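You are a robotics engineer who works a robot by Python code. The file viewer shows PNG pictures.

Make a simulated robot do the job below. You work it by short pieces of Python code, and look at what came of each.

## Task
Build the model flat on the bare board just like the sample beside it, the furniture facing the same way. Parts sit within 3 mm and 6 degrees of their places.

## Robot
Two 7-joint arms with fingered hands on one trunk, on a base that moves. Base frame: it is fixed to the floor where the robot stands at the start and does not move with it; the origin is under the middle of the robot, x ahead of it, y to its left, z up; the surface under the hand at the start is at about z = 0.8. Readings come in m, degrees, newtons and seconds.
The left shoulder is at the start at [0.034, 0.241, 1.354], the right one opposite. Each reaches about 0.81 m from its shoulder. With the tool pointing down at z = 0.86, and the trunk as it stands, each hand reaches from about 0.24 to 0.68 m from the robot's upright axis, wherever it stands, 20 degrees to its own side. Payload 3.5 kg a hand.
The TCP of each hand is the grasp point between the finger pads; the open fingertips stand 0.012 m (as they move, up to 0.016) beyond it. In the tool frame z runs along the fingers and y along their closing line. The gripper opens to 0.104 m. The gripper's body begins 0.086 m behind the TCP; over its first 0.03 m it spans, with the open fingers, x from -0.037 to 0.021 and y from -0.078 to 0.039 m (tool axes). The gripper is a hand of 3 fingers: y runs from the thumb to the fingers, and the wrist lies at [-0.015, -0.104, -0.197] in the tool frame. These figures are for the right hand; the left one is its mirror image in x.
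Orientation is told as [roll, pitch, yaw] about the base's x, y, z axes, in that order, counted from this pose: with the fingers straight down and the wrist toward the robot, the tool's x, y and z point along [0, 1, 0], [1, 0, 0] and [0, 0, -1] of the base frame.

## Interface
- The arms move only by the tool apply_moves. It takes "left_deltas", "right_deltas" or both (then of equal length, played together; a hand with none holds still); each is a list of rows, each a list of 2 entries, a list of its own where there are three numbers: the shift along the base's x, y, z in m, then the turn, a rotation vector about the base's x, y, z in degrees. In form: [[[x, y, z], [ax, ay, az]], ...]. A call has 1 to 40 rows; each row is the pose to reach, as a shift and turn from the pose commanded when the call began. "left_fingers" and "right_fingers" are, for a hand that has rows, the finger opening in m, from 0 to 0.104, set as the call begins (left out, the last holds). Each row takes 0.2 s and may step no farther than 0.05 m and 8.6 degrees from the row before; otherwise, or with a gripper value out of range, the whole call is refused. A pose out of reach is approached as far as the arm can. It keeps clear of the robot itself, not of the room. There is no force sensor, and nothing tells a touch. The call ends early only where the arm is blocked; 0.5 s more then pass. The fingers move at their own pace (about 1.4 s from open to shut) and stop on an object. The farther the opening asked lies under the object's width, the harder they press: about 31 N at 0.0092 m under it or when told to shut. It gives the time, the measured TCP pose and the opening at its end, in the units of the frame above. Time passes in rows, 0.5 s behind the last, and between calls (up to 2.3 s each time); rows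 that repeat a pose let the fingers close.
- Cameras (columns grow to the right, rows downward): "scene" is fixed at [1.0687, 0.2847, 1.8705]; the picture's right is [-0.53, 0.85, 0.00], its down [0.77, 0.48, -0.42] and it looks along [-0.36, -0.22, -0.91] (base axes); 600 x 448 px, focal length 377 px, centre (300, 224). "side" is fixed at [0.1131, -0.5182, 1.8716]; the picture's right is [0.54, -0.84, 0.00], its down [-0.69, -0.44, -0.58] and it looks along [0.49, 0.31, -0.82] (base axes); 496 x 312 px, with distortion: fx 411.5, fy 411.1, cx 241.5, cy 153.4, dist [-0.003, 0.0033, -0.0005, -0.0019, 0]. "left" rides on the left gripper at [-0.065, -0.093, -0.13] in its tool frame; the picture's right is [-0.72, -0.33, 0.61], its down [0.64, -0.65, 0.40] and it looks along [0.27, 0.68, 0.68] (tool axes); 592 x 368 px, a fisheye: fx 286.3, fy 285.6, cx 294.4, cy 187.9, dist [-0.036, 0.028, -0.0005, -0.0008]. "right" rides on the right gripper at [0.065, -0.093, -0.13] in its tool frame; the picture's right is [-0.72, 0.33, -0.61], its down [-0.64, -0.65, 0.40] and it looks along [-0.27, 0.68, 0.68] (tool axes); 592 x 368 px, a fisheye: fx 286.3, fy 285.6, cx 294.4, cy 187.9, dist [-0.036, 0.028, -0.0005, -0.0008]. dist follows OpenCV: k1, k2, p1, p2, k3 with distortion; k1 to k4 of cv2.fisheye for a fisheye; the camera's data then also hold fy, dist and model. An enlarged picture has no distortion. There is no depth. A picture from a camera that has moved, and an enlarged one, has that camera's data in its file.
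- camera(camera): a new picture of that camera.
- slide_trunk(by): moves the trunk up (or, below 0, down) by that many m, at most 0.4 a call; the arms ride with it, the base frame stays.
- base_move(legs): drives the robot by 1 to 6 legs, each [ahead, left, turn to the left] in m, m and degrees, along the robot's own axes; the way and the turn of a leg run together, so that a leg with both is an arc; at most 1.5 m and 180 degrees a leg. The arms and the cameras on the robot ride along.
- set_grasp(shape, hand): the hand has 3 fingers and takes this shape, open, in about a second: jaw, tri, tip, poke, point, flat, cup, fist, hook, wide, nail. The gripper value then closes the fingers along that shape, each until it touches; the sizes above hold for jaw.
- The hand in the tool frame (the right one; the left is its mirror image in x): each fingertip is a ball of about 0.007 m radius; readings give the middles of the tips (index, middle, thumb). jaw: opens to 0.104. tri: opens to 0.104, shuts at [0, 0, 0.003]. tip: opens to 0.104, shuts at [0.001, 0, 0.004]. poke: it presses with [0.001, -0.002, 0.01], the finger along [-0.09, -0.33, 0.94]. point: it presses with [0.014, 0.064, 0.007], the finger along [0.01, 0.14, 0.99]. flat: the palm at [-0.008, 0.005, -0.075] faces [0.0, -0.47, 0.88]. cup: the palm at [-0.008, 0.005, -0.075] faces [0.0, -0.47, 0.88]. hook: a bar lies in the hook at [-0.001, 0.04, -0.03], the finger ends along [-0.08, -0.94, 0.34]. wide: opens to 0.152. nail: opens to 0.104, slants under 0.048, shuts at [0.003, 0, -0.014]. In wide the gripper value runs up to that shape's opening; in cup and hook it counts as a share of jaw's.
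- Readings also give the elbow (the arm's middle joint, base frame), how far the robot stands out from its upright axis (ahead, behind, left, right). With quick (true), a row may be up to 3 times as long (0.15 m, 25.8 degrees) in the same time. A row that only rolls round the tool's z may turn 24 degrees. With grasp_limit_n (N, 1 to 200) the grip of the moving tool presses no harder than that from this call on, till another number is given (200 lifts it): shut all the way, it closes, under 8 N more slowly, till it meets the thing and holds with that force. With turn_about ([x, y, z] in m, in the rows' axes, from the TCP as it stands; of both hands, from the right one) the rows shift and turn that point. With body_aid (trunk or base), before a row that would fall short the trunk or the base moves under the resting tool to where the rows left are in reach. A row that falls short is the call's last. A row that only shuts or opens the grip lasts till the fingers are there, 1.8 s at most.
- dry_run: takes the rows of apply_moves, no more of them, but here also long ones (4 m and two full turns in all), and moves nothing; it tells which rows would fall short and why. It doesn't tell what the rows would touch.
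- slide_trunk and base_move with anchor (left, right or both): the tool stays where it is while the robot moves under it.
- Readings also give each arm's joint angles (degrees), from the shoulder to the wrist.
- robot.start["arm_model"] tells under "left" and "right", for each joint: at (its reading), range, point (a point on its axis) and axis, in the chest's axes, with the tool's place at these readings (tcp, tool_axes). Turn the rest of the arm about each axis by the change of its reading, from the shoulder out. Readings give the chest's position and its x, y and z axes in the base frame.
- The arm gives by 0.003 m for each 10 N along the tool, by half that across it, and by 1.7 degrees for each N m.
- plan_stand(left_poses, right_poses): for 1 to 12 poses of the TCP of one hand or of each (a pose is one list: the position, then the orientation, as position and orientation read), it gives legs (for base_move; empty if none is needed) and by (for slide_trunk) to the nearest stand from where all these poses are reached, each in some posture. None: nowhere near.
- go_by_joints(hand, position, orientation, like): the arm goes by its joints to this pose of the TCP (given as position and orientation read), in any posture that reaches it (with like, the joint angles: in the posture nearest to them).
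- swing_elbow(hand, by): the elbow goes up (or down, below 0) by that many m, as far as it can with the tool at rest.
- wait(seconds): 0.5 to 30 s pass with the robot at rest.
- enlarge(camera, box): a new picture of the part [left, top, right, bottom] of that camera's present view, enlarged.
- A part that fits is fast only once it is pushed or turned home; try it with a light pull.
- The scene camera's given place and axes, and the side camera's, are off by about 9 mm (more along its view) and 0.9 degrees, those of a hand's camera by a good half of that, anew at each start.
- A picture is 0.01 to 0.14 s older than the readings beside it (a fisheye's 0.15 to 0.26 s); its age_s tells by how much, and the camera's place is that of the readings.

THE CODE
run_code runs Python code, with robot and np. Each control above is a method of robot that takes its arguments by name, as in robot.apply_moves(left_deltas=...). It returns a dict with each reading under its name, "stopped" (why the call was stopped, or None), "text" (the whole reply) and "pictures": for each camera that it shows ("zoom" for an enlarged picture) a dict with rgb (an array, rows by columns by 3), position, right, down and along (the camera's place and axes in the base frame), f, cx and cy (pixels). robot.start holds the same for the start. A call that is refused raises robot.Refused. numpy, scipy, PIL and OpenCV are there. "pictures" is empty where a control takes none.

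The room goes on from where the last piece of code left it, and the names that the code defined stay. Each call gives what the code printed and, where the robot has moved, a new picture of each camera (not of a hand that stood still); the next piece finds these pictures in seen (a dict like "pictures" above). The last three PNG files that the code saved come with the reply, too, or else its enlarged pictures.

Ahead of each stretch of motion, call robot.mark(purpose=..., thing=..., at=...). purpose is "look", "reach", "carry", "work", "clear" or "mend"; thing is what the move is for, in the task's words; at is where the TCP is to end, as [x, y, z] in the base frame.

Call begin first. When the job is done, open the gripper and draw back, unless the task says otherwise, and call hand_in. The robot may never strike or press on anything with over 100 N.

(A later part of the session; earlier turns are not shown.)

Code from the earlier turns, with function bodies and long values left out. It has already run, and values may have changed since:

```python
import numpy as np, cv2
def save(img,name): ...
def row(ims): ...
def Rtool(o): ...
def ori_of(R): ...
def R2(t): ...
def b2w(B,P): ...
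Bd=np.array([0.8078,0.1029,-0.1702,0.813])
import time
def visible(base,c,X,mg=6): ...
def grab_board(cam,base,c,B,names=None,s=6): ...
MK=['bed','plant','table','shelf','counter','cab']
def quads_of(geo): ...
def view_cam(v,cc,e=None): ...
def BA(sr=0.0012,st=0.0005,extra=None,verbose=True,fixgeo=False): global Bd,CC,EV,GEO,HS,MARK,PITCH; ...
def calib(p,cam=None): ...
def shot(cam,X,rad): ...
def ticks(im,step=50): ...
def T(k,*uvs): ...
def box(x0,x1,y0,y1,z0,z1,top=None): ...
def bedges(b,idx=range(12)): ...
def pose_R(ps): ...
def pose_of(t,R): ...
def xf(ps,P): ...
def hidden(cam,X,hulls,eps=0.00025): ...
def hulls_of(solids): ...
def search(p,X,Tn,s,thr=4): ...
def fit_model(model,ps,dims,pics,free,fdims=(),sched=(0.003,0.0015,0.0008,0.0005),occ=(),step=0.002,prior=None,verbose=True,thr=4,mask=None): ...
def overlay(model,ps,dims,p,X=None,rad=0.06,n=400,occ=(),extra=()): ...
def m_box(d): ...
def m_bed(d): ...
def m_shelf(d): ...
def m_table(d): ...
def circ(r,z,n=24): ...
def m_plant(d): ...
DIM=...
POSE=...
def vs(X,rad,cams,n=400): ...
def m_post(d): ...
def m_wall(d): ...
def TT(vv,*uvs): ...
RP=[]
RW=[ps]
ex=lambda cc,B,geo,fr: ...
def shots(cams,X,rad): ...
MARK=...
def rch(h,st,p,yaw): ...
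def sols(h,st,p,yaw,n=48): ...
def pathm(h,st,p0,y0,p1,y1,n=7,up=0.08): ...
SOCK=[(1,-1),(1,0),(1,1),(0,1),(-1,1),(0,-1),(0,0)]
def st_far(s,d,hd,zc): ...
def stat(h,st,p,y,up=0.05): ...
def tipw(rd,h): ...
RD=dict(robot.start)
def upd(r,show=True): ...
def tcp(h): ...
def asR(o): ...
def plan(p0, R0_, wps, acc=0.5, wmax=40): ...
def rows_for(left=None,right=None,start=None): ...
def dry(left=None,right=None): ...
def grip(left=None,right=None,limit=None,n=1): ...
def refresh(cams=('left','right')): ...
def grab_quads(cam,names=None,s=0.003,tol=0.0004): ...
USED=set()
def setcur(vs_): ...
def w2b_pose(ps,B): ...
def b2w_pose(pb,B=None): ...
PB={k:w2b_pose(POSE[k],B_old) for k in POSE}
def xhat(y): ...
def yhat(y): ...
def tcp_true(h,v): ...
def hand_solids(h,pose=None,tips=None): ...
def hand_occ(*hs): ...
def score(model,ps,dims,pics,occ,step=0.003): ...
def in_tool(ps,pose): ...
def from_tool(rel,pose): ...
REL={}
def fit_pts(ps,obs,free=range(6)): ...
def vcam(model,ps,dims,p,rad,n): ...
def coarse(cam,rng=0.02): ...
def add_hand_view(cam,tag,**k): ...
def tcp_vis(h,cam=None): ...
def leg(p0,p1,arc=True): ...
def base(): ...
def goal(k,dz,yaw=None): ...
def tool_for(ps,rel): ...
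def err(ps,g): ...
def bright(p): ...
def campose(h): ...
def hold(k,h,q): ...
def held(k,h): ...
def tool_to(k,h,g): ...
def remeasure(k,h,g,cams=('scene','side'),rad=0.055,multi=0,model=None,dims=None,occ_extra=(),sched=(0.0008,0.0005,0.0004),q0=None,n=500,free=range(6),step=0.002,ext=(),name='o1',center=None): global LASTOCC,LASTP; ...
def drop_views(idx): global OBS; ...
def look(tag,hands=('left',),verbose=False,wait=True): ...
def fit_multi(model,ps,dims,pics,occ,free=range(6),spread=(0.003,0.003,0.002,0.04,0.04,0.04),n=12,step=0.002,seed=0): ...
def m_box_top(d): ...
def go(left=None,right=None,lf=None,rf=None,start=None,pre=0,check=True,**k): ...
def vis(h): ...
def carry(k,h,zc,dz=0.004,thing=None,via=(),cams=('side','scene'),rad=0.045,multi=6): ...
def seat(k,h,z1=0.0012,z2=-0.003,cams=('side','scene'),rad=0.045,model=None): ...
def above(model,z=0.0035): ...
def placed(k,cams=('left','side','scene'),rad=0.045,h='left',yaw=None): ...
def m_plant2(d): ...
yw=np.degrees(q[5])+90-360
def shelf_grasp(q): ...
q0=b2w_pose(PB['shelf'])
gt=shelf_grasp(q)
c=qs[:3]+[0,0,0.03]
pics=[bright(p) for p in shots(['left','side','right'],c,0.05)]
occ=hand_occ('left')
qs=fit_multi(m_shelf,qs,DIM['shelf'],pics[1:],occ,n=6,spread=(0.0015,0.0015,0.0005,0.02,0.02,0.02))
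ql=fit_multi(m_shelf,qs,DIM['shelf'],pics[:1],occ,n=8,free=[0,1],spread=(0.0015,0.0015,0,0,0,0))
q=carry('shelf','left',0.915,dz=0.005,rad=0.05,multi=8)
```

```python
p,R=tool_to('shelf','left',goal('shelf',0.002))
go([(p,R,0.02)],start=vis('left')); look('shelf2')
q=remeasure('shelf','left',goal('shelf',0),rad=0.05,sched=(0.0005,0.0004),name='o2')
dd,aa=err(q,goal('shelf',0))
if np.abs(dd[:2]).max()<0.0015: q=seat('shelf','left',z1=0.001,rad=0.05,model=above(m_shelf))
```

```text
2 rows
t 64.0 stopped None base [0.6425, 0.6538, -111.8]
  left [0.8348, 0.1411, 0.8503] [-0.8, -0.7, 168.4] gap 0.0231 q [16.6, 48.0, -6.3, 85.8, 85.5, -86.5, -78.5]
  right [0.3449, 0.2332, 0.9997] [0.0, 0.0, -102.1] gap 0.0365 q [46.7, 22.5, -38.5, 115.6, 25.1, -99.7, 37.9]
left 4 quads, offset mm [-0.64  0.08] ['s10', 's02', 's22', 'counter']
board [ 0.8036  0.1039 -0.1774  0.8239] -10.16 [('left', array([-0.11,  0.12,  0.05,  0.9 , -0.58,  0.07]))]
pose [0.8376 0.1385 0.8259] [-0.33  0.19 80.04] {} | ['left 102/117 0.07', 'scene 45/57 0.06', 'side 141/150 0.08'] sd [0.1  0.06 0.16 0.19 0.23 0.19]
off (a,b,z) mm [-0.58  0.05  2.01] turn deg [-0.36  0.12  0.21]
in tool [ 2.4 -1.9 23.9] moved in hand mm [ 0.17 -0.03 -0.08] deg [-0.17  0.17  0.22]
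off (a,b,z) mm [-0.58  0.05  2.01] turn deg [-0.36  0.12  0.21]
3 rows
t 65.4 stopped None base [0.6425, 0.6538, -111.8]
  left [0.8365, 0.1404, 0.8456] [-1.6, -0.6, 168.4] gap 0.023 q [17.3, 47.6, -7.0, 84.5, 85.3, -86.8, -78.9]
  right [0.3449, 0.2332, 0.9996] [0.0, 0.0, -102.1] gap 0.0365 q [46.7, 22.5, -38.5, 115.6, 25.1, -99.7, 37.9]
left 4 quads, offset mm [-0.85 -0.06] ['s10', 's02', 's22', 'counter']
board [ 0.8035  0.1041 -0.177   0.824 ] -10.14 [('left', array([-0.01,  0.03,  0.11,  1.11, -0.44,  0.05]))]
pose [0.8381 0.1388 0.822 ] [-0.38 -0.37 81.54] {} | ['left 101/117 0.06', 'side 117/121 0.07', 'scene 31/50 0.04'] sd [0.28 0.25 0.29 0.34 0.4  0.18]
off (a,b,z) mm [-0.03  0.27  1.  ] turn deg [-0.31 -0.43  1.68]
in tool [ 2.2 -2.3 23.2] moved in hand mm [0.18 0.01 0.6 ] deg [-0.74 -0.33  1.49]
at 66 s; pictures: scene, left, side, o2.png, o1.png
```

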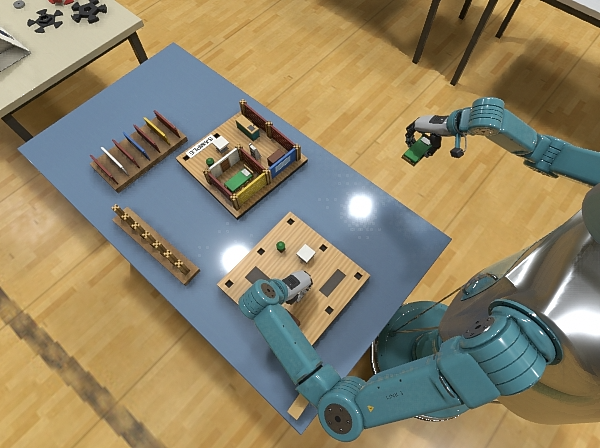

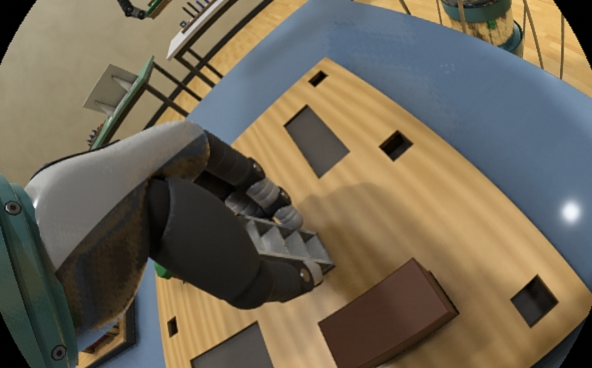

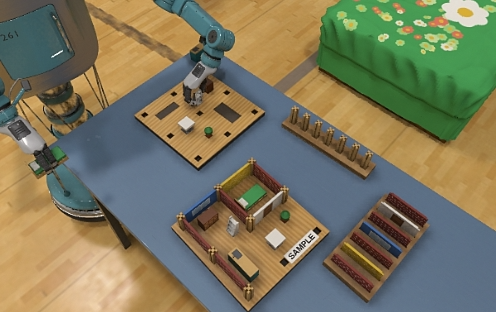

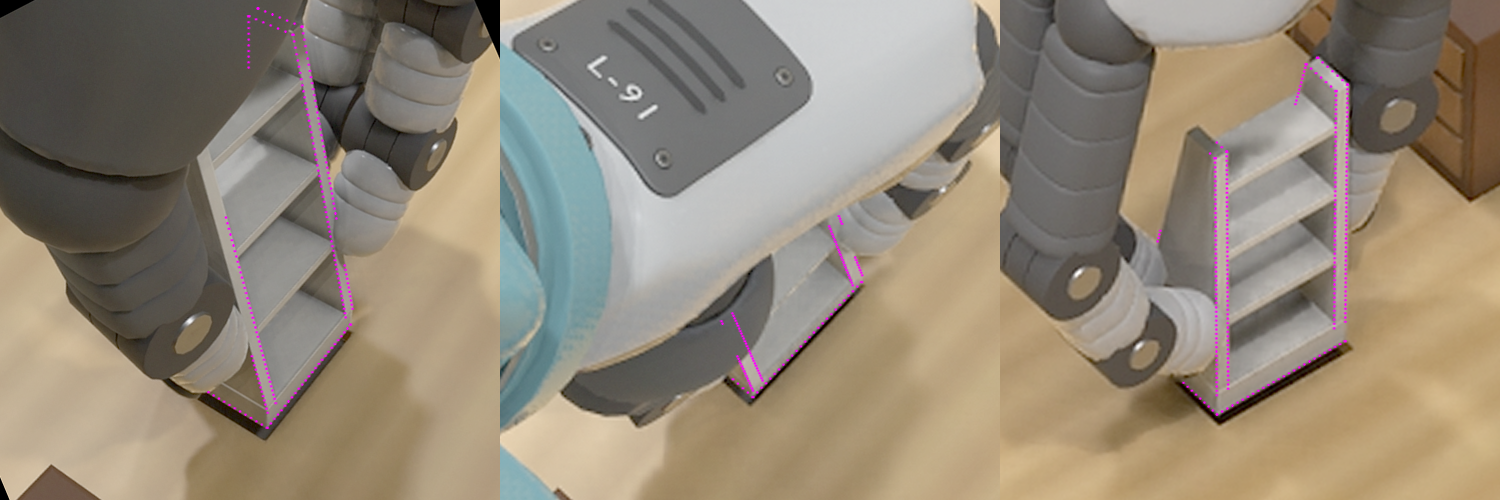

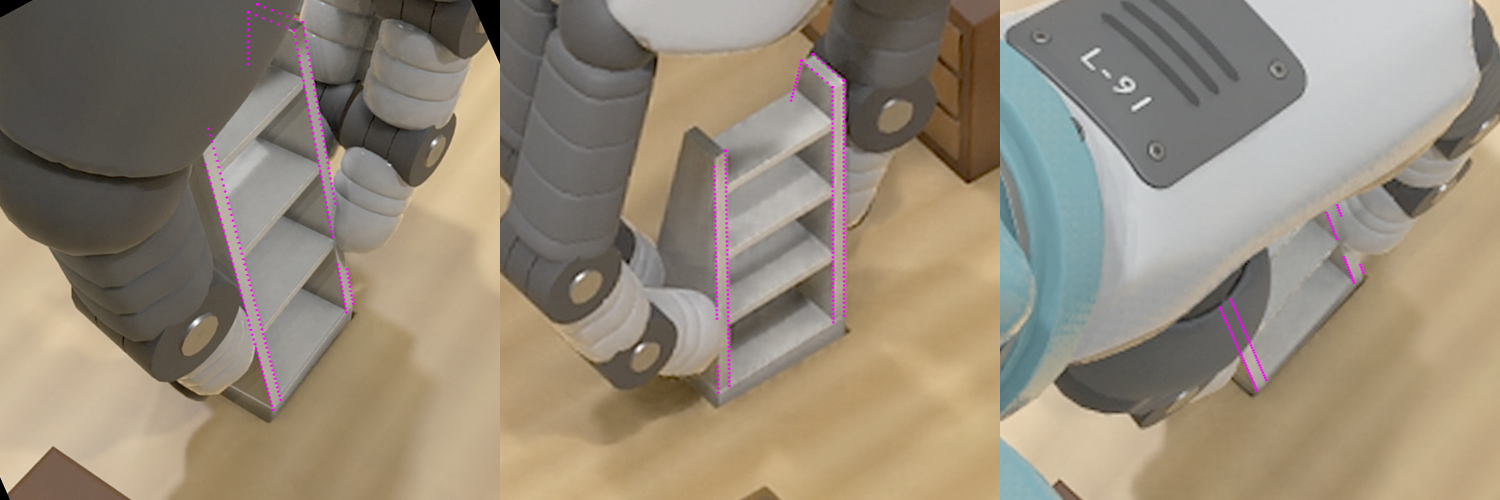

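```python
USED.add('shelf')
q=b2w_pose(PB['counter']); yw=np.degrees(q[5])+90-360; print(q[:3],yw)
def counter_grasp(q): return xf(q,[0,0,0.0375])+0.0013*yhat(yw)-0.002*xhat(yw)
gt=counter_grasp(q)
p0,Rr=tcp_vis('left')
robot.mark(purpose='clear',thing='shelf',at=(p0+[0,0,0.07]).tolist())
grip(left=0.043)
robot.mark(purpose='reach',thing='counter',at=gt.tolist())
go([(p0+[0,0,0.09],Rr,0.1,0.025),(gt+[0,0,0.08],yw,0.22,0.03),(gt+[0,0,0.04],yw,0.1)],start=vis('left'))
look('counterhover')
pics=[bright(p) for p in shots(['left','side'],q[:3]+[0,0,.02],0.06)]
q=fit_multi(m_box,q,DIM['counter'],pics,hand_occ('left'),free=[0,1,5],n=4,spread=(0.001,0.001,0,0,0,0.01)); POSE['counter']=q
save(np.concatenate([row([overlay(m_box,q,DIM['counter'],p,rad=0.055,occ=hand_occ('left')) for p in pics]+[np.zeros((400,400,3),np.uint8)]),row(placed('shelf',('left','side','scene')))]),'o1')
```

```text
[1.0569 0.2856 0.8025] -96.438536879617
t 67.3 stopped None base [0.6425, 0.6538, -111.8]
  left [0.8364, 0.1405, 0.8456] [-1.6, -0.6, 168.4] gap 0.0414 q [17.2, 47.6, -6.9, 84.5, 85.3, -86.8, -78.9]
  right [0.3449, 0.2332, 0.9997] [0.0, 0.0, -102.1] gap 0.0357 q [46.7, 22.5, -38.5, 115.6, 25.1, -99.7, 37.9]
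21 rows
t 71.9 stopped None base [0.6425, 0.6538, -111.8]
  left [1.0552, 0.284, 0.8807] [0.2, 0.0, -96.6] gap 0.0423 q [-37.6, 13.6, 60.5, 126.1, 56.9, -70.3, -19.7]
  right [0.3449, 0.2333, 0.9997] [0.0, 0.0, -102.1] gap 0.0362 q [46.8, 22.5, -38.5, 115.7, 25.2, -99.8, 37.9]
left 4 quads, offset mm [ 0.46 -0.39] ['s20', 's21', 's12', 's22']
board [ 0.8035  0.104  -0.1772  0.824 ] -10.15 [('left', array([ 0.06, -0.01, -0.08,  0.17,  0.67,  1.33]))]
scores [178, 178, 178, 178, 178, 178, 178, 178]
pose [1.0572 0.2857 0.8025] [  0.    0.  173.7] {} | ['left 177/184 0.07', 'side 145/208 0.10'] sd [0.04 0.04 0.08]
pose [0.8379 0.1391 0.8218] [ 0.06 -0.06 80.96] {} | ['left 152/168 0.05', 'side 146/167 0.08', 'scene 165/171 0.04'] sd [0.19 0.24 0.14 0.26 0.2  0.16]
shelf off (a,b,z) mm [-0.29  0.59  0.72] turn deg [ 0.07 -0.05  1.12]
at 72 s; pictures: scene, left, side, o1.png
```

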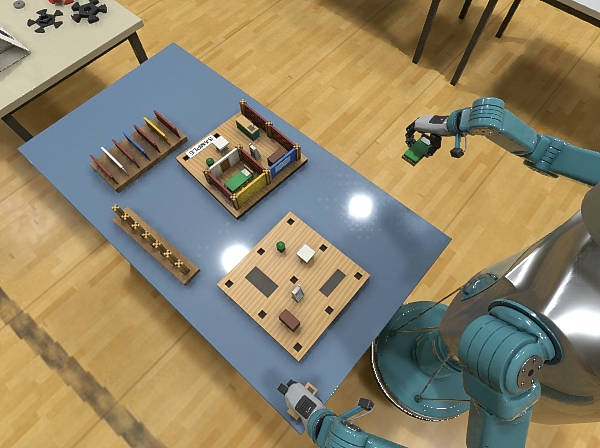

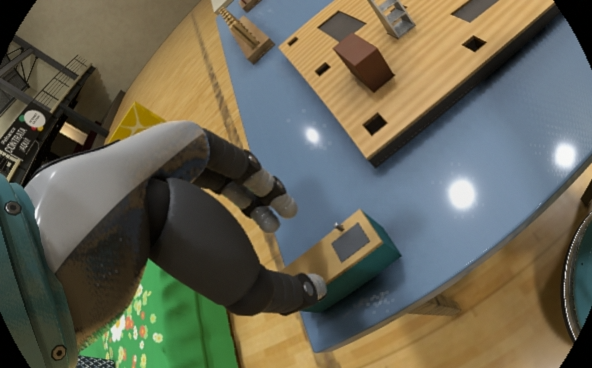

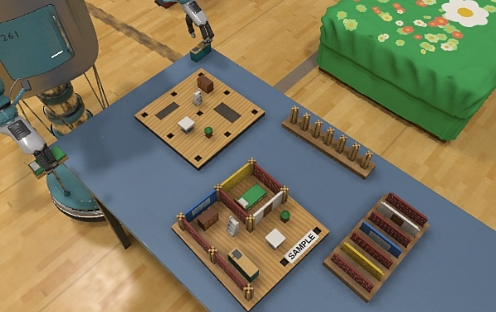

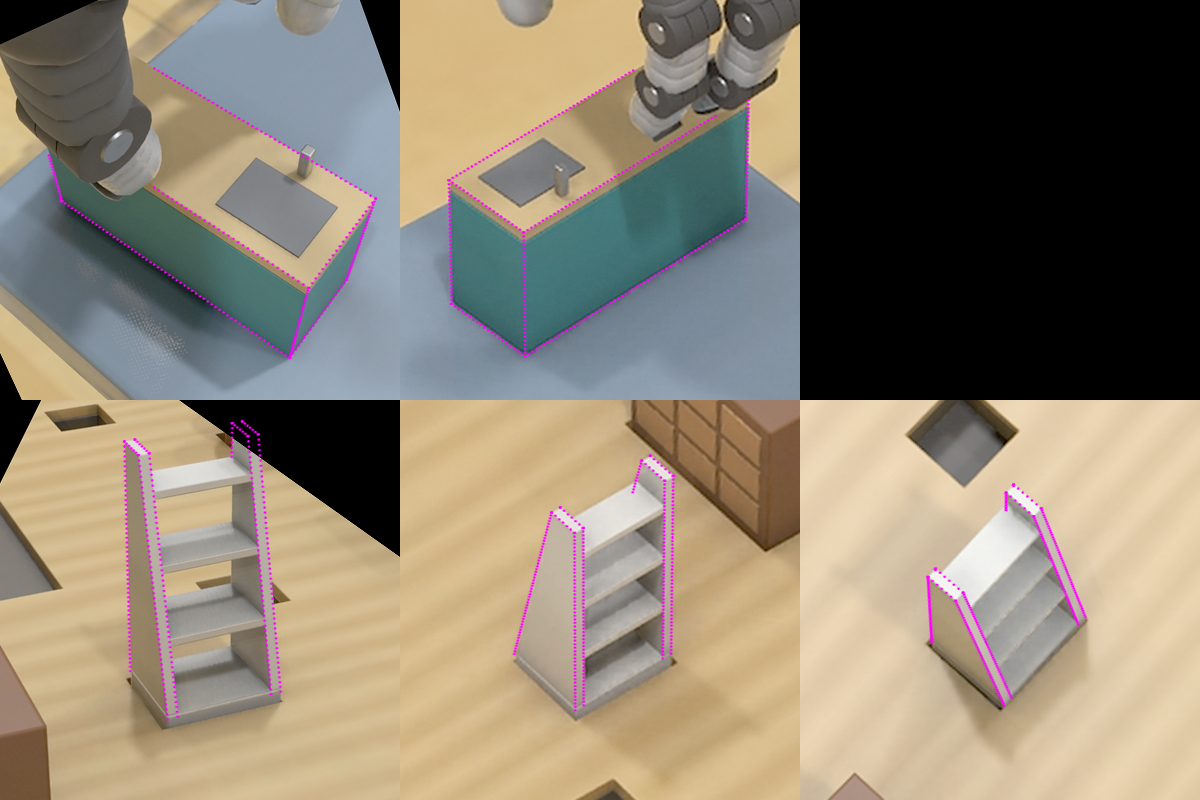

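```python
PK={k:b2w(Bd,MARK[k][0]) for k in MK}
B_0=np.array([0.8044,0.1066,np.radians(-10.058),0.8207])
def old2b(ps):
    q=w2b_pose(np.array(ps),B_0); q[:3]*=0.9903; return q
RPb=[old2b(x) for x in RP]; RWb=[old2b(x) for x in RW]
RWb=[RWb[0]+np.r_[(RWb[3]-RWb[0])[:3]/3*i,0,0,0] for i in range(7)]
for x in RPb+RWb: print(b2w_pose(x)[:3],end=' ')
res_=[];t0=time.time()
for s in (0.1,0.15,0.2,0.25,0.3,0.35,0.4):
 for d_ in (0.22,0.26,0.30):
  for hd in (-185,-195,-205,-215):
    for zc in (1.243,1.30):
      st=st_far(s,d_,hd,zc)
      c=stat('left',st,PK['counter']+[0,0,.035],-280); b=stat('right',st,PK['bed']+[0,0,.012],-190)
      pp=[stat('left',st,b2w_pose(x)[:3]-[0,0,0.008],-188,0.035) for x in RPb]
      so=[max(stat('left',st,b2w(Bd,np.array(g)*.13)+[0,0,.058],y) for y in (-190,-280)) for g in SOCK]
      res_.append((s,d_,hd,zc,c,b,pp,so))
print(time.time()-t0)
print('counter+bed'); [print(o) for o in sorted(res_,key=lambda o:-min(o[4],o[5]))[:6]]
print('posts'); [print(o) for o in sorted(res_,key=lambda o:-min(o[6]+o[7]))[:8]]
print('posts but one'); [print(o) for o in sorted(res_,key=lambda o:-min(o[6]+o[7][:4]+o[7][5:]))[:5]]
```

```text
[ 0.9428 -0.1766  0.8891] [ 0.9364 -0.2211  0.8891] [ 0.9301 -0.2657  0.8891] [ 0.9237 -0.3102  0.889 ] [ 0.9174 -0.3548  0.889 ] [ 0.911  -0.3992  0.8891] [ 0.9046 -0.4438  0.889 ] [ 0.5679 -0.5487  0.87  ] [ 0.609  -0.5575  0.8699] [ 0.6501 -0.5663  0.8699] [ 0.6912 -0.5751  0.8699] [ 0.7323 -0.5839  0.8698] [ 0.7734 -0.5927  0.8698] [ 0.8145 -0.6015  0.8698] 35.223087787628174
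counter+bed
(0.3, 0.22, -205, 1.243, 12, 13, [-1, -1, -1, -1, 5, 13, 22], [19, 26, 42, 34, -1, 51, 58])
(0.35, 0.22, -215, 1.243, 29, 11, [-1, -1, -1, -1, -1, 5, 13], [11, 22, 43, 41, -1, 41, 51])
(0.35, 0.22, -215, 1.3, 6, 8, [-1, -1, -1, 0, 5, 12, 20], [17, 28, 43, 37, -1, 47, 57])
(0.25, 0.22, -205, 1.243, 29, 2, [-1, -1, -1, 6, 14, 23, 32], [19, 22, 36, 44, 23, 52, 54])
(0.3, 0.22, -215, 1.243, 42, 2, [-1, -1, -1, -1, 6, 14, 23], [11, 16, 34, 51, 31, 41, 46])
(0.1, 0.22, -185, 1.243, -1, -1, [17, 24, 32, 41, 49, 50, 44], [46, 38, 41, 36, 14, 43, 42])
posts
(0.1, 0.26, -205, 1.3, -1, -1, [20, 28, 36, 41, 40, 43, 32], [45, 34, 35, 49, 34, 39, 50])
(0.1, 0.26, -215, 1.3, 33, -1, [20, 28, 35, 35, 36, 39, 26], [33, 27, 26, 58, 53, 44, 54])
(0.1, 0.22, -195, 1.3, -1, -1, [19, 26, 34, 42, 42, 46, 38], [43, 34, 36, 48, 31, 38, 50])
(0.1, 0.3, -205, 1.243, -1, -1, [19, 27, 35, 38, 38, 39, 36], [46, 38, 39, 43, 23, 43, 42])
(0.1, 0.3, -215, 1.3, -1, -1, [24, 32, 39, 39, 39, 43, 18], [36, 36, 34, 49, 36, 41, 47])
(0.1, 0.22, -215, 1.3, 51, -1, [17, 25, 30, 34, 35, 35, 31], [31, 19, 18, 47, 50, 46, 48])
(0.1, 0.26, -195, 1.243, -1, -1, [17, 24, 33, 42, 41, 45, 42], [48, 38, 40, 44, 19, 43, 42])
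(0.1, 0.3, -215, 1.243, 22, -1, [17, 26, 33, 35, 37, 41, 33], [33, 30, 29, 55, 46, 39, 48])
posts but one
(0.1, 0.26, -195, 1.3, -1, -1, [24, 31, 39, 46, 48, 50, 30], [49, 43, 45, 44, -1, 48, 46])
(0.1, 0.3, -195, 1.243, -1, -1, [24, 31, 39, 46, 47, 51, 33], [45, 49, 51, 43, -1, 54, 51])
(0.15, 0.3, -195, 1.3, -1, -1, [24, 29, 36, 44, 51, 53, 44], [50, 54, 47, 30, -1, 57, 52])
(0.1, 0.22, -185, 1.3, -1, -1, [23, 30, 38, 47, 52, 51, 33], [51, 44, 46, 34, -1, 48, 47])
(0.1, 0.26, -185, 1.243, -1, -1, [23, 30, 38, 47, 57, 53, 35], [44, 49, 48, 32, -1, 54, 53])
at 72 s; pictures: none, as the robot has not moved
```

```python
gt=counter_grasp(q)
go([(gt,yw,0.08)],start=vis('left'))
grip(left=0.0,limit=12); print(RD['left_fingertips'])
look('countergrip')
hold('counter','left',q)
q=remeasure('counter','left',None,cams=('side',),rad=0.06,multi=6,n=600)
refresh(('right',))
qb=from_tool((REL['bed'][0],REL['bed'][1]),tcp_vis('right')); pics=[bright(p) for p in shots(['right','scene','side'],qb[:3]+[0,0,0.01],0.065)]
qb2=fit_multi(m_bed,qb,DIM['bed'],pics[1:],hand_occ('right'),n=10,spread=(0.003,0.003,0.002,0.01,0.01,0.01)); print(in_tool(qb2,tcp('right')),REL['bed'],RD['right_fingertips'])
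a=robot.camera(camera='right')['pictures']['right']['rgb']
import glob
print(sorted(glob.glob('*right*'))[:12])
save(row([overlay(m_bed,qb2,DIM['bed'],p,rad=0.06,n=500,occ=hand_occ('right')) for p in pics]),'o2')
```

```text
4 rows
t 73.6 stopped None base [0.6425, 0.6538, -111.8]
  left [1.0547, 0.284, 0.841] [0.3, 0.0, -96.6] gap 0.0423 q [-38.5, 13.0, 54.9, 120.8, 55.0, -62.6, -22.4]
  right [0.3449, 0.2332, 0.9996] [0.0, 0.0, -102.1] gap 0.0362 q [46.8, 22.5, -38.5, 115.7, 25.2, -99.8, 37.9]
t 75.2 stopped None base [0.6425, 0.6538, -111.8]
  left [1.0544, 0.2842, 0.8403] [0.3, 0.0, -96.6] gap 0.0243 q [-38.4, 13.0, 54.9, 120.8, 55.0, -62.5, -22.4]
  right [0.3449, 0.2332, 0.9997] [0.0, 0.0, -102.1] gap 0.0362 q [46.8, 22.5, -38.5, 115.7, 25.2, -99.9, 37.9]
[[-0.0062, 0.0189, 0.0038], [0.011, 0.018, 0.0046], [-0.0003, -0.0219, 0.0028]]
left 3 quads, offset mm [-0.53 -0.24] ['s20', 's21', 's22']
board [ 0.8035  0.104  -0.1773  0.824 ] -10.16 [('left', array([-0.04,  0.  ,  0.03,  0.38,  0.21,  0.29]))]
scores [172, 172, 172, 172, 172, 172, 160, 134, 99, 72, 52, 46]
pose [1.057  0.2857 0.8026] [ -0.06  -0.1  174.02] {} | ['left 168/173 0.06', 'side 153/167 0.10'] sd [0.06 0.07 0.07 0.13 0.1  0.1 ]
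in tool [ 1.8 -1.6 36.9] moved in hand mm [-0.21 -0.04  0.1 ] deg [-0.06 -0.1   0.31]
scores [133, 133, 133, 133, 133, 132, 131, 128, 116, 115, 114, 111, 97, 86, 75, 63, 46, 43, 33, 33]
pose [0.3472 0.2339 0.9839] [  0.93  -1.96 168.26] {} | ['scene 87/144 0.11', 'side 145/184 0.07'] sd [0.07 0.09 0.1  0.31 0.15 0.1 ]
(array([ 0.0021, -0.0012,  0.0158]), array([[-0.9995,  0.0066, -0.03  ],
       [ 0.0059,  0.9997,  0.0231],
       [ 0.0301,  0.0229, -0.9993]])) (array([ 0.0031, -0.0037,  0.0143]), array([[-1.    , -0.0054,  0.0017],
       [-0.0054,  0.9999,  0.0084],
       [-0.0017,  0.0084, -1.    ]])) [[0.006, 0.0231, 0.004], [-0.011, 0.0233, 0.004], [0.0001, -0.0279, 0.0029]]
[]
at 76 s; pictures: scene, left, side, o1.png, o2.png
```

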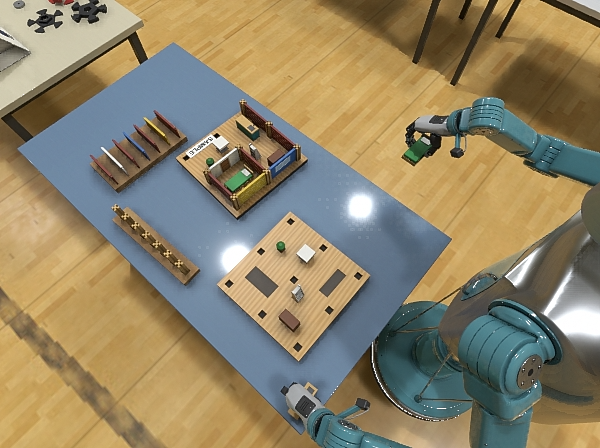

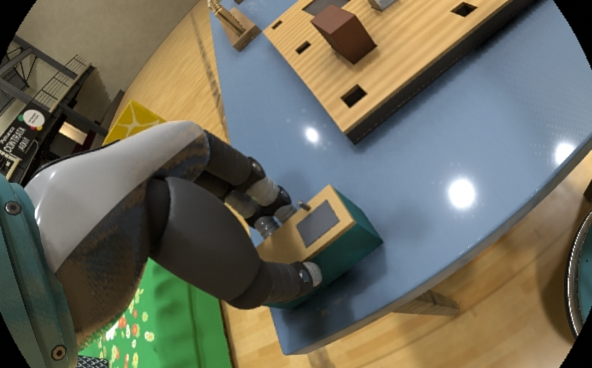

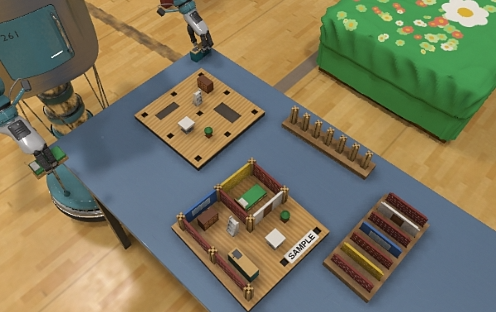

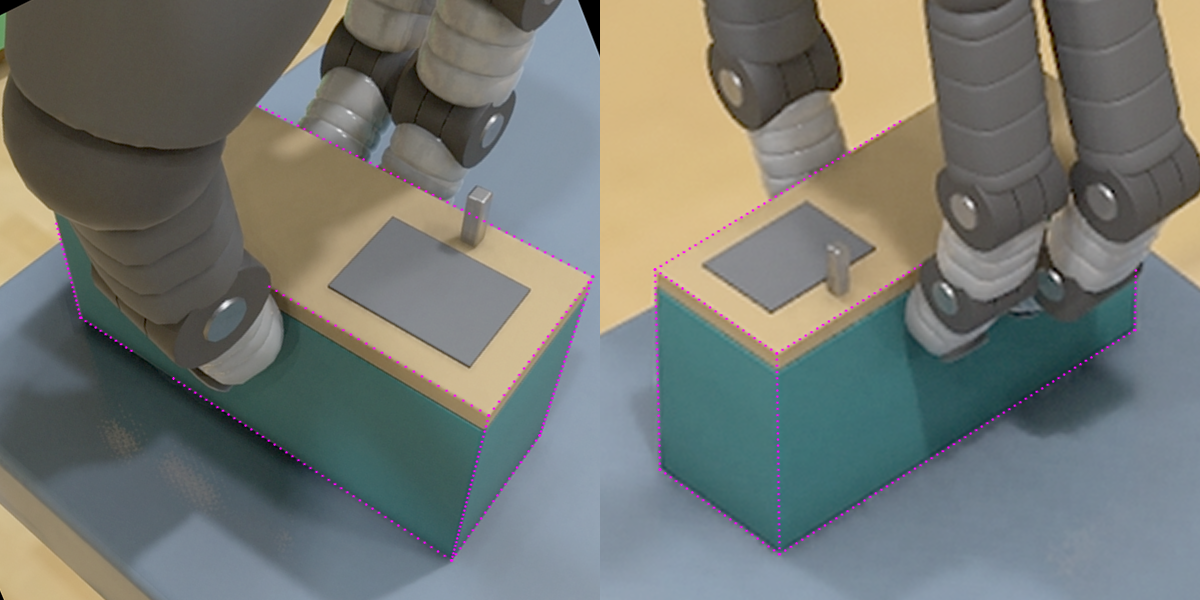

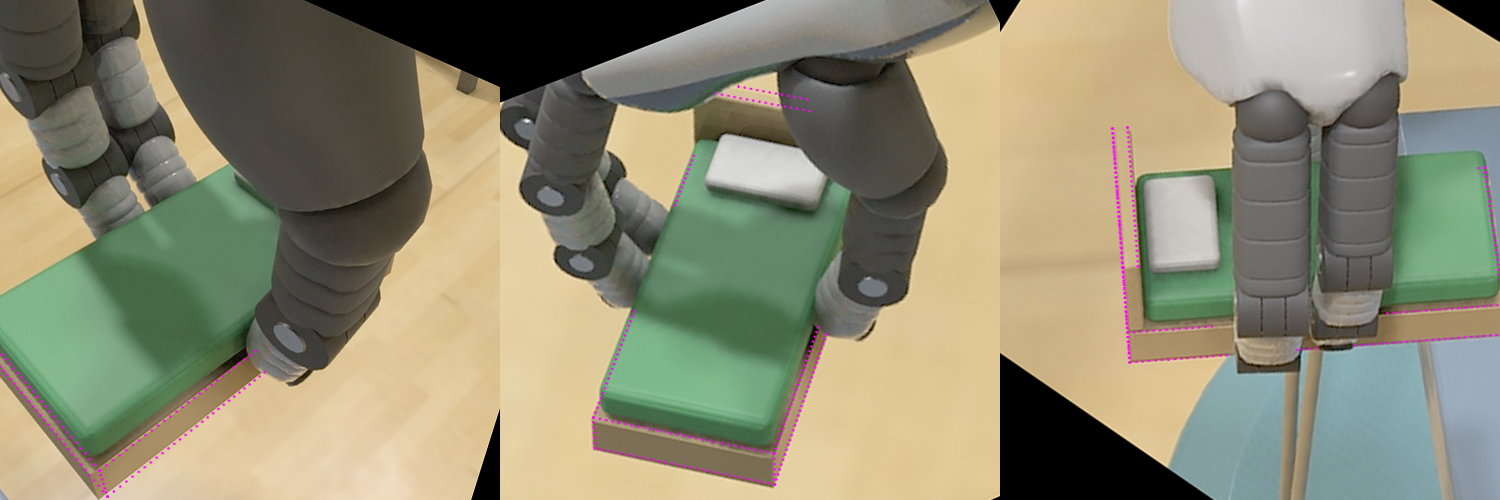

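```python
p0,Rr=tcp_vis('left'); b=base()
def rel2w(b,a,l,z): return np.r_[b[:2]+R2(np.radians(b[2]))@[a,l],z]
robot.mark(purpose='carry',thing='counter and bed',at=[0.754,0.202,0.86])
go([(np.r_[p0[:2],0.965],Rr,0.18,0.05),(rel2w(b,0.52,0.2,0.965),b[2]-55,0.22)],start=vis('left'))
C1=st_far(0.33,0.22,-210,1.243); W=[base(),[1.24,0.67,-150],[1.47,0.30,-185],list(C1[:3])]
legs=[leg(W[i],W[i+1]) for i in range(3)]; print(legs)
upd(robot.base_move(legs=legs))
look('C1',('left','right'))
```

```text
17 rows
t 79.4 stopped None base [0.6425, 0.6538, -111.8]
  left [0.635, 0.0963, 0.9668] [-0.5, 0.3, -166.4] gap 0.0221 q [45.0, 35.5, -28.1, 97.0, 65.1, -81.2, -22.4]
  right [0.3448, 0.2331, 0.9996] [0.0, 0.0, -102.1] gap 0.0362 q [46.8, 22.5, -38.5, 115.6, 25.1, -99.7, 37.9]
[[-0.411, 0.4493, -38.2], [-0.1467, 0.4175, -35.0], [0.0694, 0.3777, -25.0]]
t 87.2 stopped None base [1.2975, -0.0359, 150.1]
  left [0.7429, 0.0527, 0.9662] [-0.6, 0.2, 95.6] gap 0.0212 q [44.9, 35.6, -28.1, 97.1, 65.1, -81.1, -22.3]
  right [0.9191, 0.3192, 0.9993] [0.0, -0.1, 159.8] gap 0.0361 q [46.8, 22.5, -38.5, 115.6, 25.1, -99.7, 37.9]
left 8 quads, offset mm [-0.48  0.51] ['s10', 's20', 's11', 's21', 's02', 's12', 'bed', 'counter']
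right 6 quads, offset mm [-0.43 -0.58] ['s00', 's01', 's02', 's12', 's22', 'counter']
board [ 0.8034  0.104  -0.177   0.824 ] -10.14 [('left', array([-0.02, -0.1 , -0.02,  0.08, -0.59, -0.78])), ('right', array([-0.05,  0.01,  0.11,  0.83,  1.09, -0.12]))]
at 88 s; pictures: scene, right, left, side, 713_zoom.png, 714_zoom.png, 715_zoom.png
```

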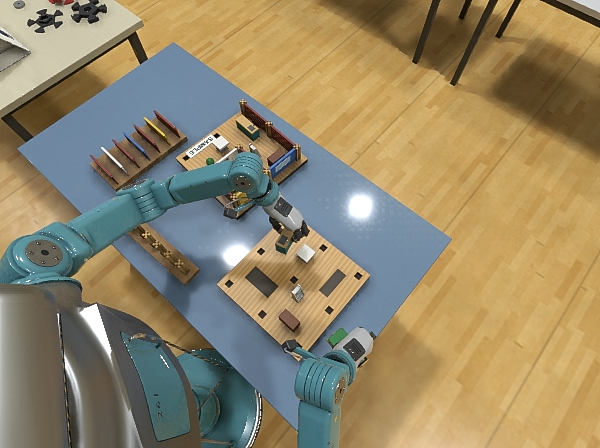

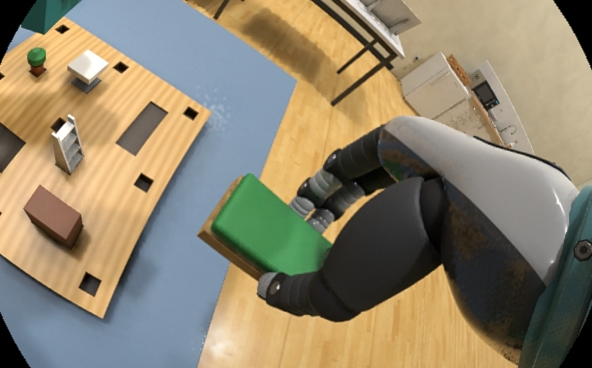

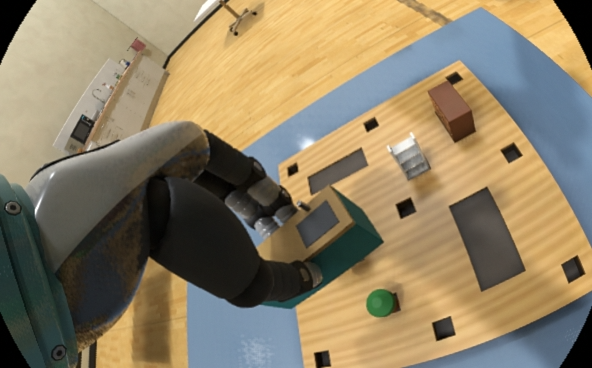

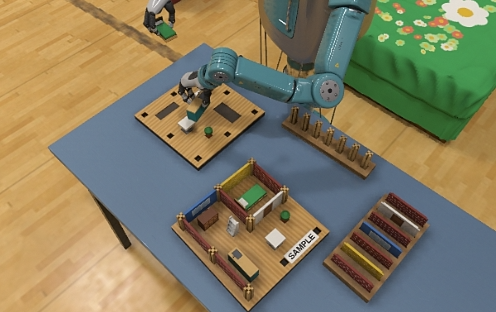

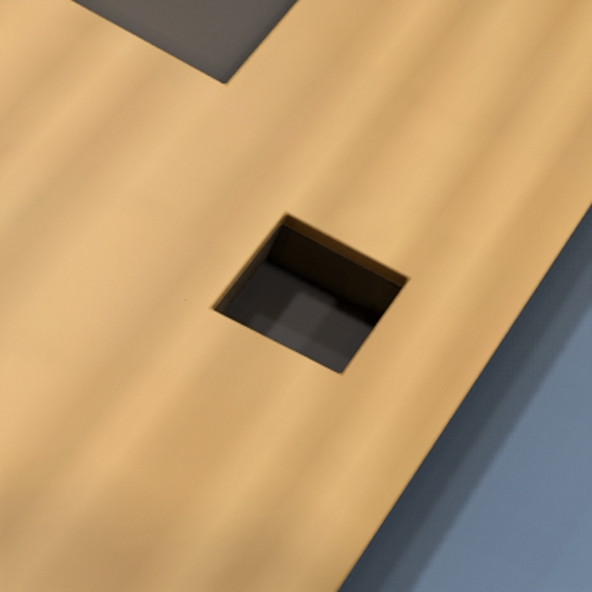

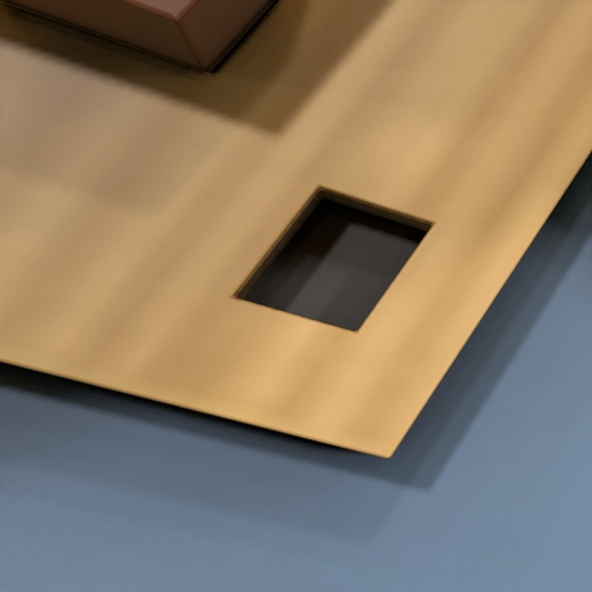

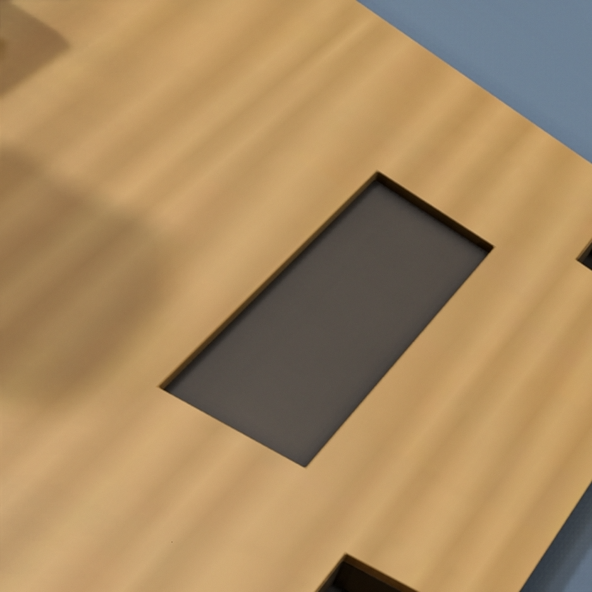

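```python
q=remeasure('counter','left',None,cams=('side','scene'),rad=0.06,multi=5,name='o2')
p,R=tool_to('counter','left',goal('counter',0.004)); print(p,ori_of(R))
robot.mark(purpose='carry',thing='counter',at=p.tolist())
go([(p+[0,0,0.06],R,0.2,0.04),(p,R,0.08)],start=vis('left'))
look('counterhov',('left','right'))
q=remeasure('counter','left',goal('counter',0),cams=('side','right'),rad=0.06,multi=4)
```

```text
scores [238, 238, 238, 238, 238, 205, 190, 181, 127, 40]
pose [0.7428 0.0493 0.9275] [ 0.33 -1.66  5.71] {} | ['left 153/162 0.06', 'side 165/178 0.09', 'scene 127/135 0.13'] sd [0.07 0.06 0.09 0.09 0.12 0.06]
in tool [ 1.2 -1.2 37.5] moved in hand mm [ 0.47  0.46 -0.51] deg [ 0.47 -1.06 -0.45]
[0.7562 0.2032 0.8654] [ 1.2322  0.3435 79.6555]
10 rows
t 90.0 stopped None base [1.2971, -0.0363, 150.1]
  left [0.7567, 0.2047, 0.866] [1.2, 0.1, 79.9] gap 0.0212 q [55.8, 9.3, -40.5, 55.6, 61.5, -67.4, -49.0]
  right [0.9181, 0.3193, 0.9985] [0.0, -0.1, 159.8] gap 0.0361 q [46.7, 22.5, -38.5, 115.6, 25.1, -99.7, 37.9]
left 2 quads, offset mm [0.45 0.37] ['s11', 's12']
right 3 quads, offset mm [-0.83 -0.58] ['s00', 's12', 's22']
board [ 0.8033  0.104  -0.1768  0.824 ] -10.13 [('left', array([-0.04,  0.01, -0.06, -0.05, -0.84, -0.69])), ('right', array([ 0.01,  0.07,  0.09,  0.65,  0.59, -0.12]))]
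scores [281, 280, 280, 280, 280, 280, 100, 53]
pose [0.7534 0.2024 0.8273] [  0.13  -0.29 -10.01] {} | ['left 173/180 0.05', 'side 188/198 0.07', 'right 155/168 0.07'] sd [0.05 0.04 0.05 0.08 0.08 0.07]
off (a,b,z) mm [-0.49  0.12  3.31] turn deg [ 0.18 -0.26  0.12]
in tool [ 1.2 -1.1 38.1] moved in hand mm [ 0.    0.15 -0.64] deg [-0.06 -0.29 -0.04]
at 91 s; pictures: scene, left, side, o2.png, o1.png
```

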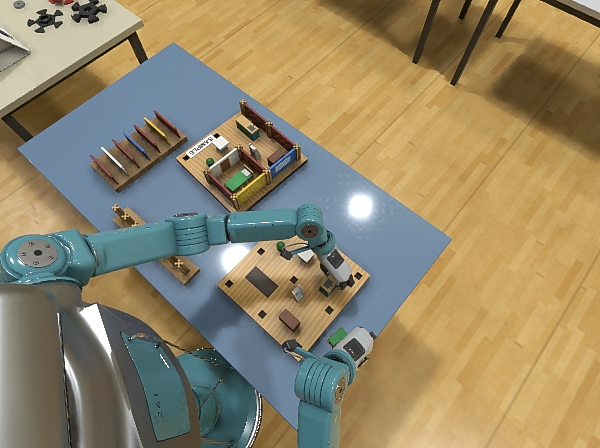

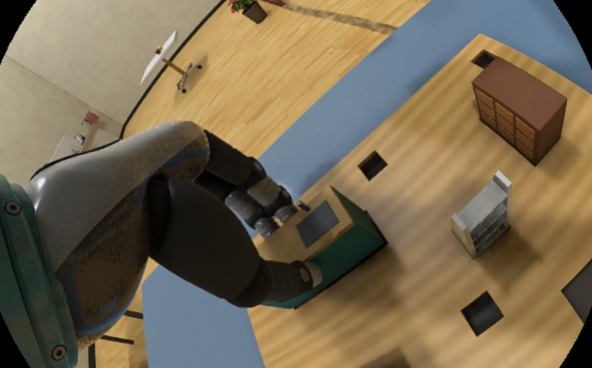

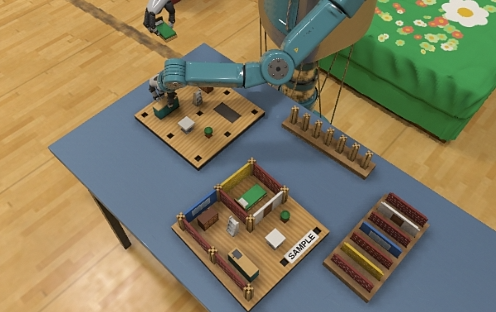

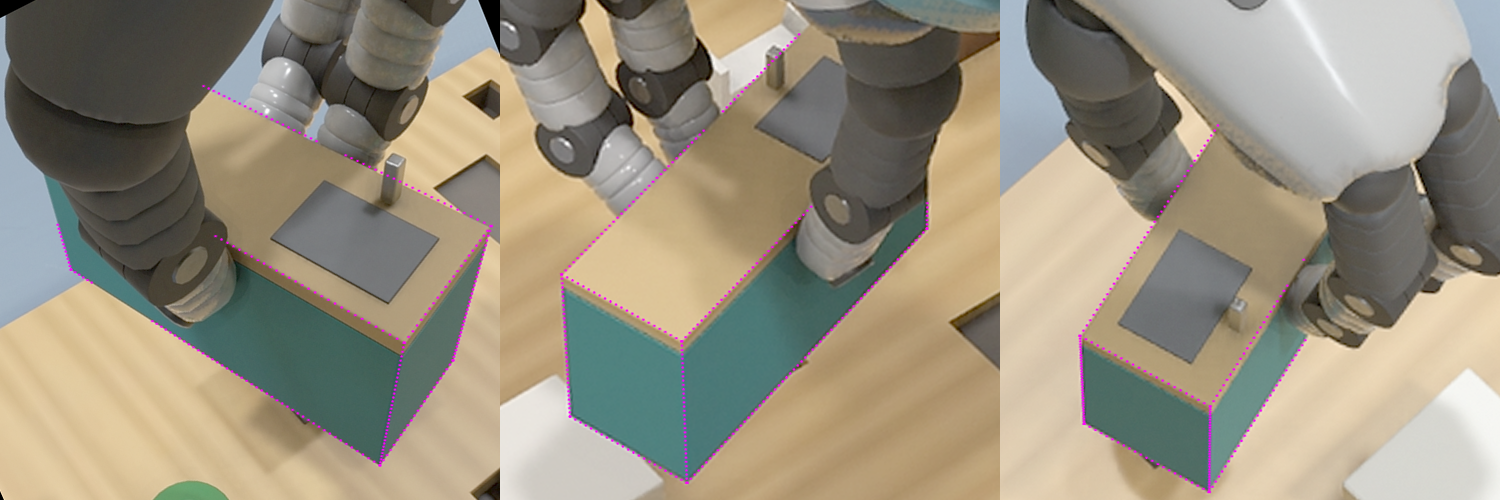

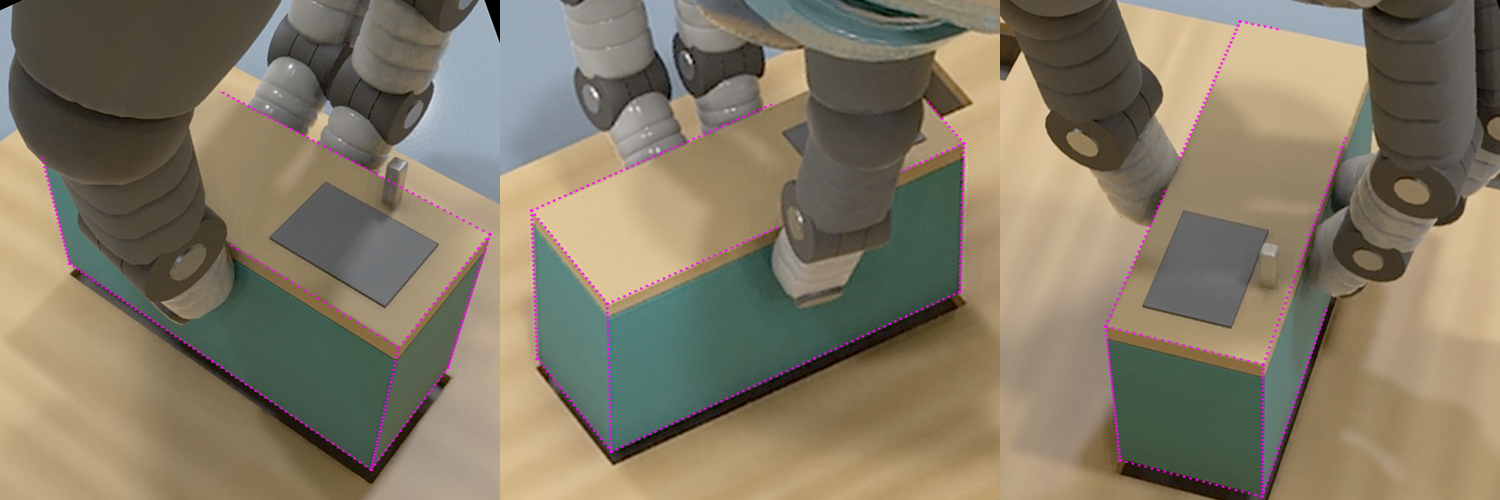

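```python
q=seat('counter','left',z1=0.001,z2=-0.003,cams=('side','right'),rad=0.06,model=m_box_top)
```

```text
3 rows
t 91.7 stopped None base [1.2971, -0.0363, 150.1]
  left [0.7562, 0.2045, 0.8612] [1.6, 0.3, 79.5] gap 0.0221 q [55.6, 9.1, -40.7, 55.1, 61.2, -66.9, -49.7]
  right [0.9181, 0.3193, 0.9985] [0.0, -0.1, 159.8] gap 0.0361 q [46.7, 22.5, -38.5, 115.6, 25.1, -99.7, 37.9]
left 2 quads, offset mm [-0.34  0.46] ['s11', 's12']
board [ 0.8033  0.104  -0.1766  0.824 ] -10.12 [('left', array([-0.05, -0.01,  0.07,  0.23, -0.52,  0.29]))]
pose [0.7537 0.2017 0.8217] [ -0.62   0.65 -10.02] {} | ['left 112/115 0.05', 'side 124/135 0.05', 'right 109/125 0.06'] sd [0.07 0.08 0.06 0.13 0.08 0.07]
off (a,b,z) mm [-0.03 -0.59  0.72] turn deg [-0.72  0.53  0.1 ]
in tool [ 1.8 -1.7 37.6] moved in hand mm [-0.69 -0.38  0.56] deg [-0.48  0.54  0.43]
at 92 s; pictures: scene, left, side, o1.png
```

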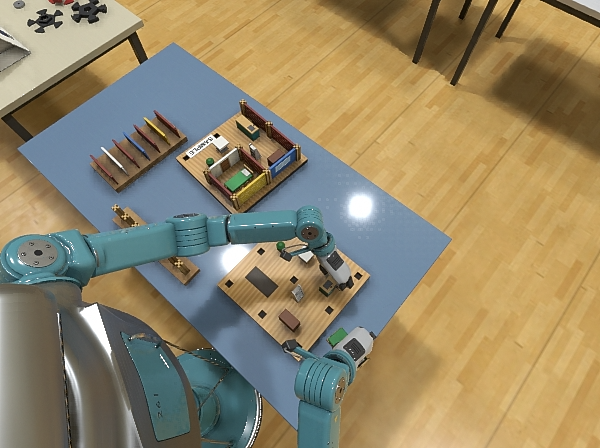

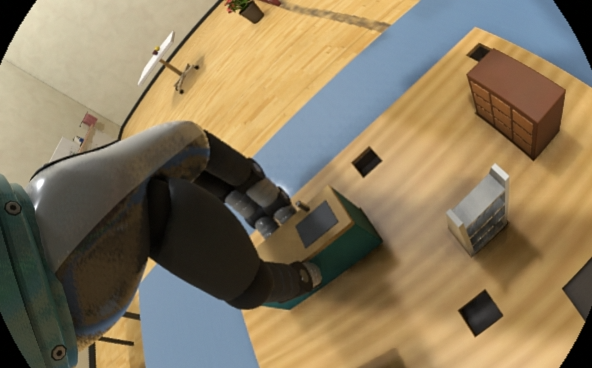

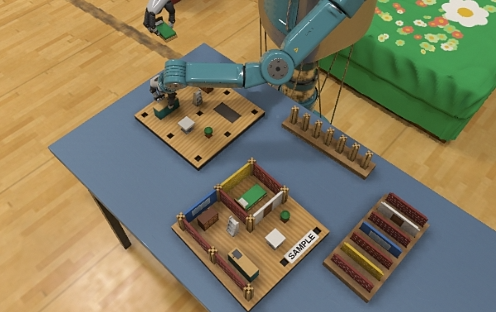

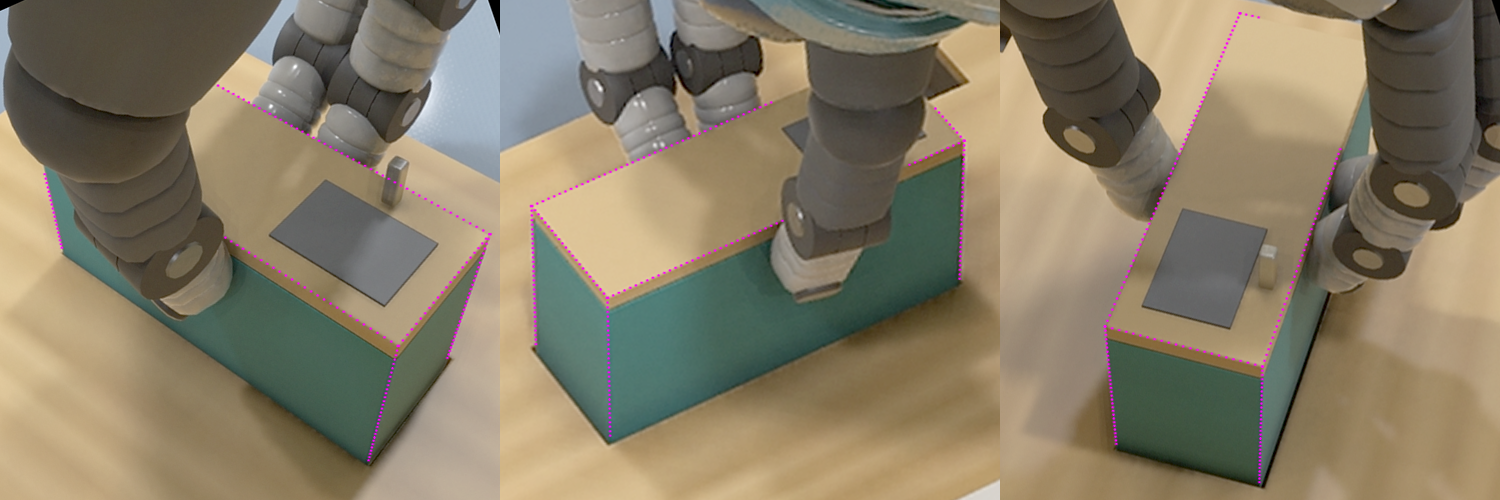

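```python
USED.add('counter')
hold('bed','right',from_tool(in_tool(qb2,(np.array([0.3449,0.2332,0.9997]),Rtool([0,0,-102.1]))),tcp('right')))
qb=remeasure('bed','right',None,cams=('side','scene'),rad=0.065,multi=8,name='o2')
p0,Rr=tcp_vis('left')
robot.mark(purpose='clear',thing='counter',at=(p0+[0,0,0.07]).tolist())
grip(left=0.042)
p,R=tool_to('bed','right',goal('bed',0.006)); print(p,ori_of(R))
L_=[(p0+[0,0,0.11],Rr,0.15,0.04),([0.84,-0.33,0.97],165,0.23)]
pr,Rq=tcp_vis('right')
R_=[(p+[0,0.03,0.13],R,0.2,0.05),(p+[0,0,0.06],R,0.15,0.02),(p,R,0.08)]
dry(L_,R_)
```

```text
scores [128, 128, 128, 128, 123, 109, 99, 95, 95, 89, 88, 83, 83, 70, 70, 40]
pose [0.9197 0.3159 0.9834] [-2.17 -0.04 70.04] {} | ['right 94/96 0.03', 'side 82/103 0.19', 'scene 59/84 0.15'] sd [0.11 0.06 0.11 0.2  0.27 0.14]
in tool [ 2.7 -1.5 15.4] moved in hand mm [ 1.18 -0.98  0.66] deg [-0.14  0.51 -0.13]
t 93.5 stopped None base [1.2971, -0.0363, 150.1]
  left [0.7555, 0.203, 0.8607] [1.6, 0.4, 79.4] gap 0.0396 q [55.6, 9.1, -40.8, 55.1, 61.2, -66.9, -49.8]
  right [0.9182, 0.3193, 0.9986] [0.0, -0.1, 159.8] gap 0.0361 q [46.7, 22.5, -38.5, 115.6, 25.1, -99.7, 37.9]
[0.855  0.031  0.8455] [ -2.122   -0.7954 169.6353]
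19 rows: every row is in reach
left fingertips at the last pose, as now bent (base frame): [[0.816, -0.316, 0.965], [0.811, -0.332, 0.965], [0.869, -0.336, 0.966]]
right fingertips at the last pose, as now bent (base frame): [[0.832, 0.03, 0.843], [0.834, 0.046, 0.843], [0.883, 0.026, 0.843]]
at 94 s; pictures: scene, left, side, o2.png
```

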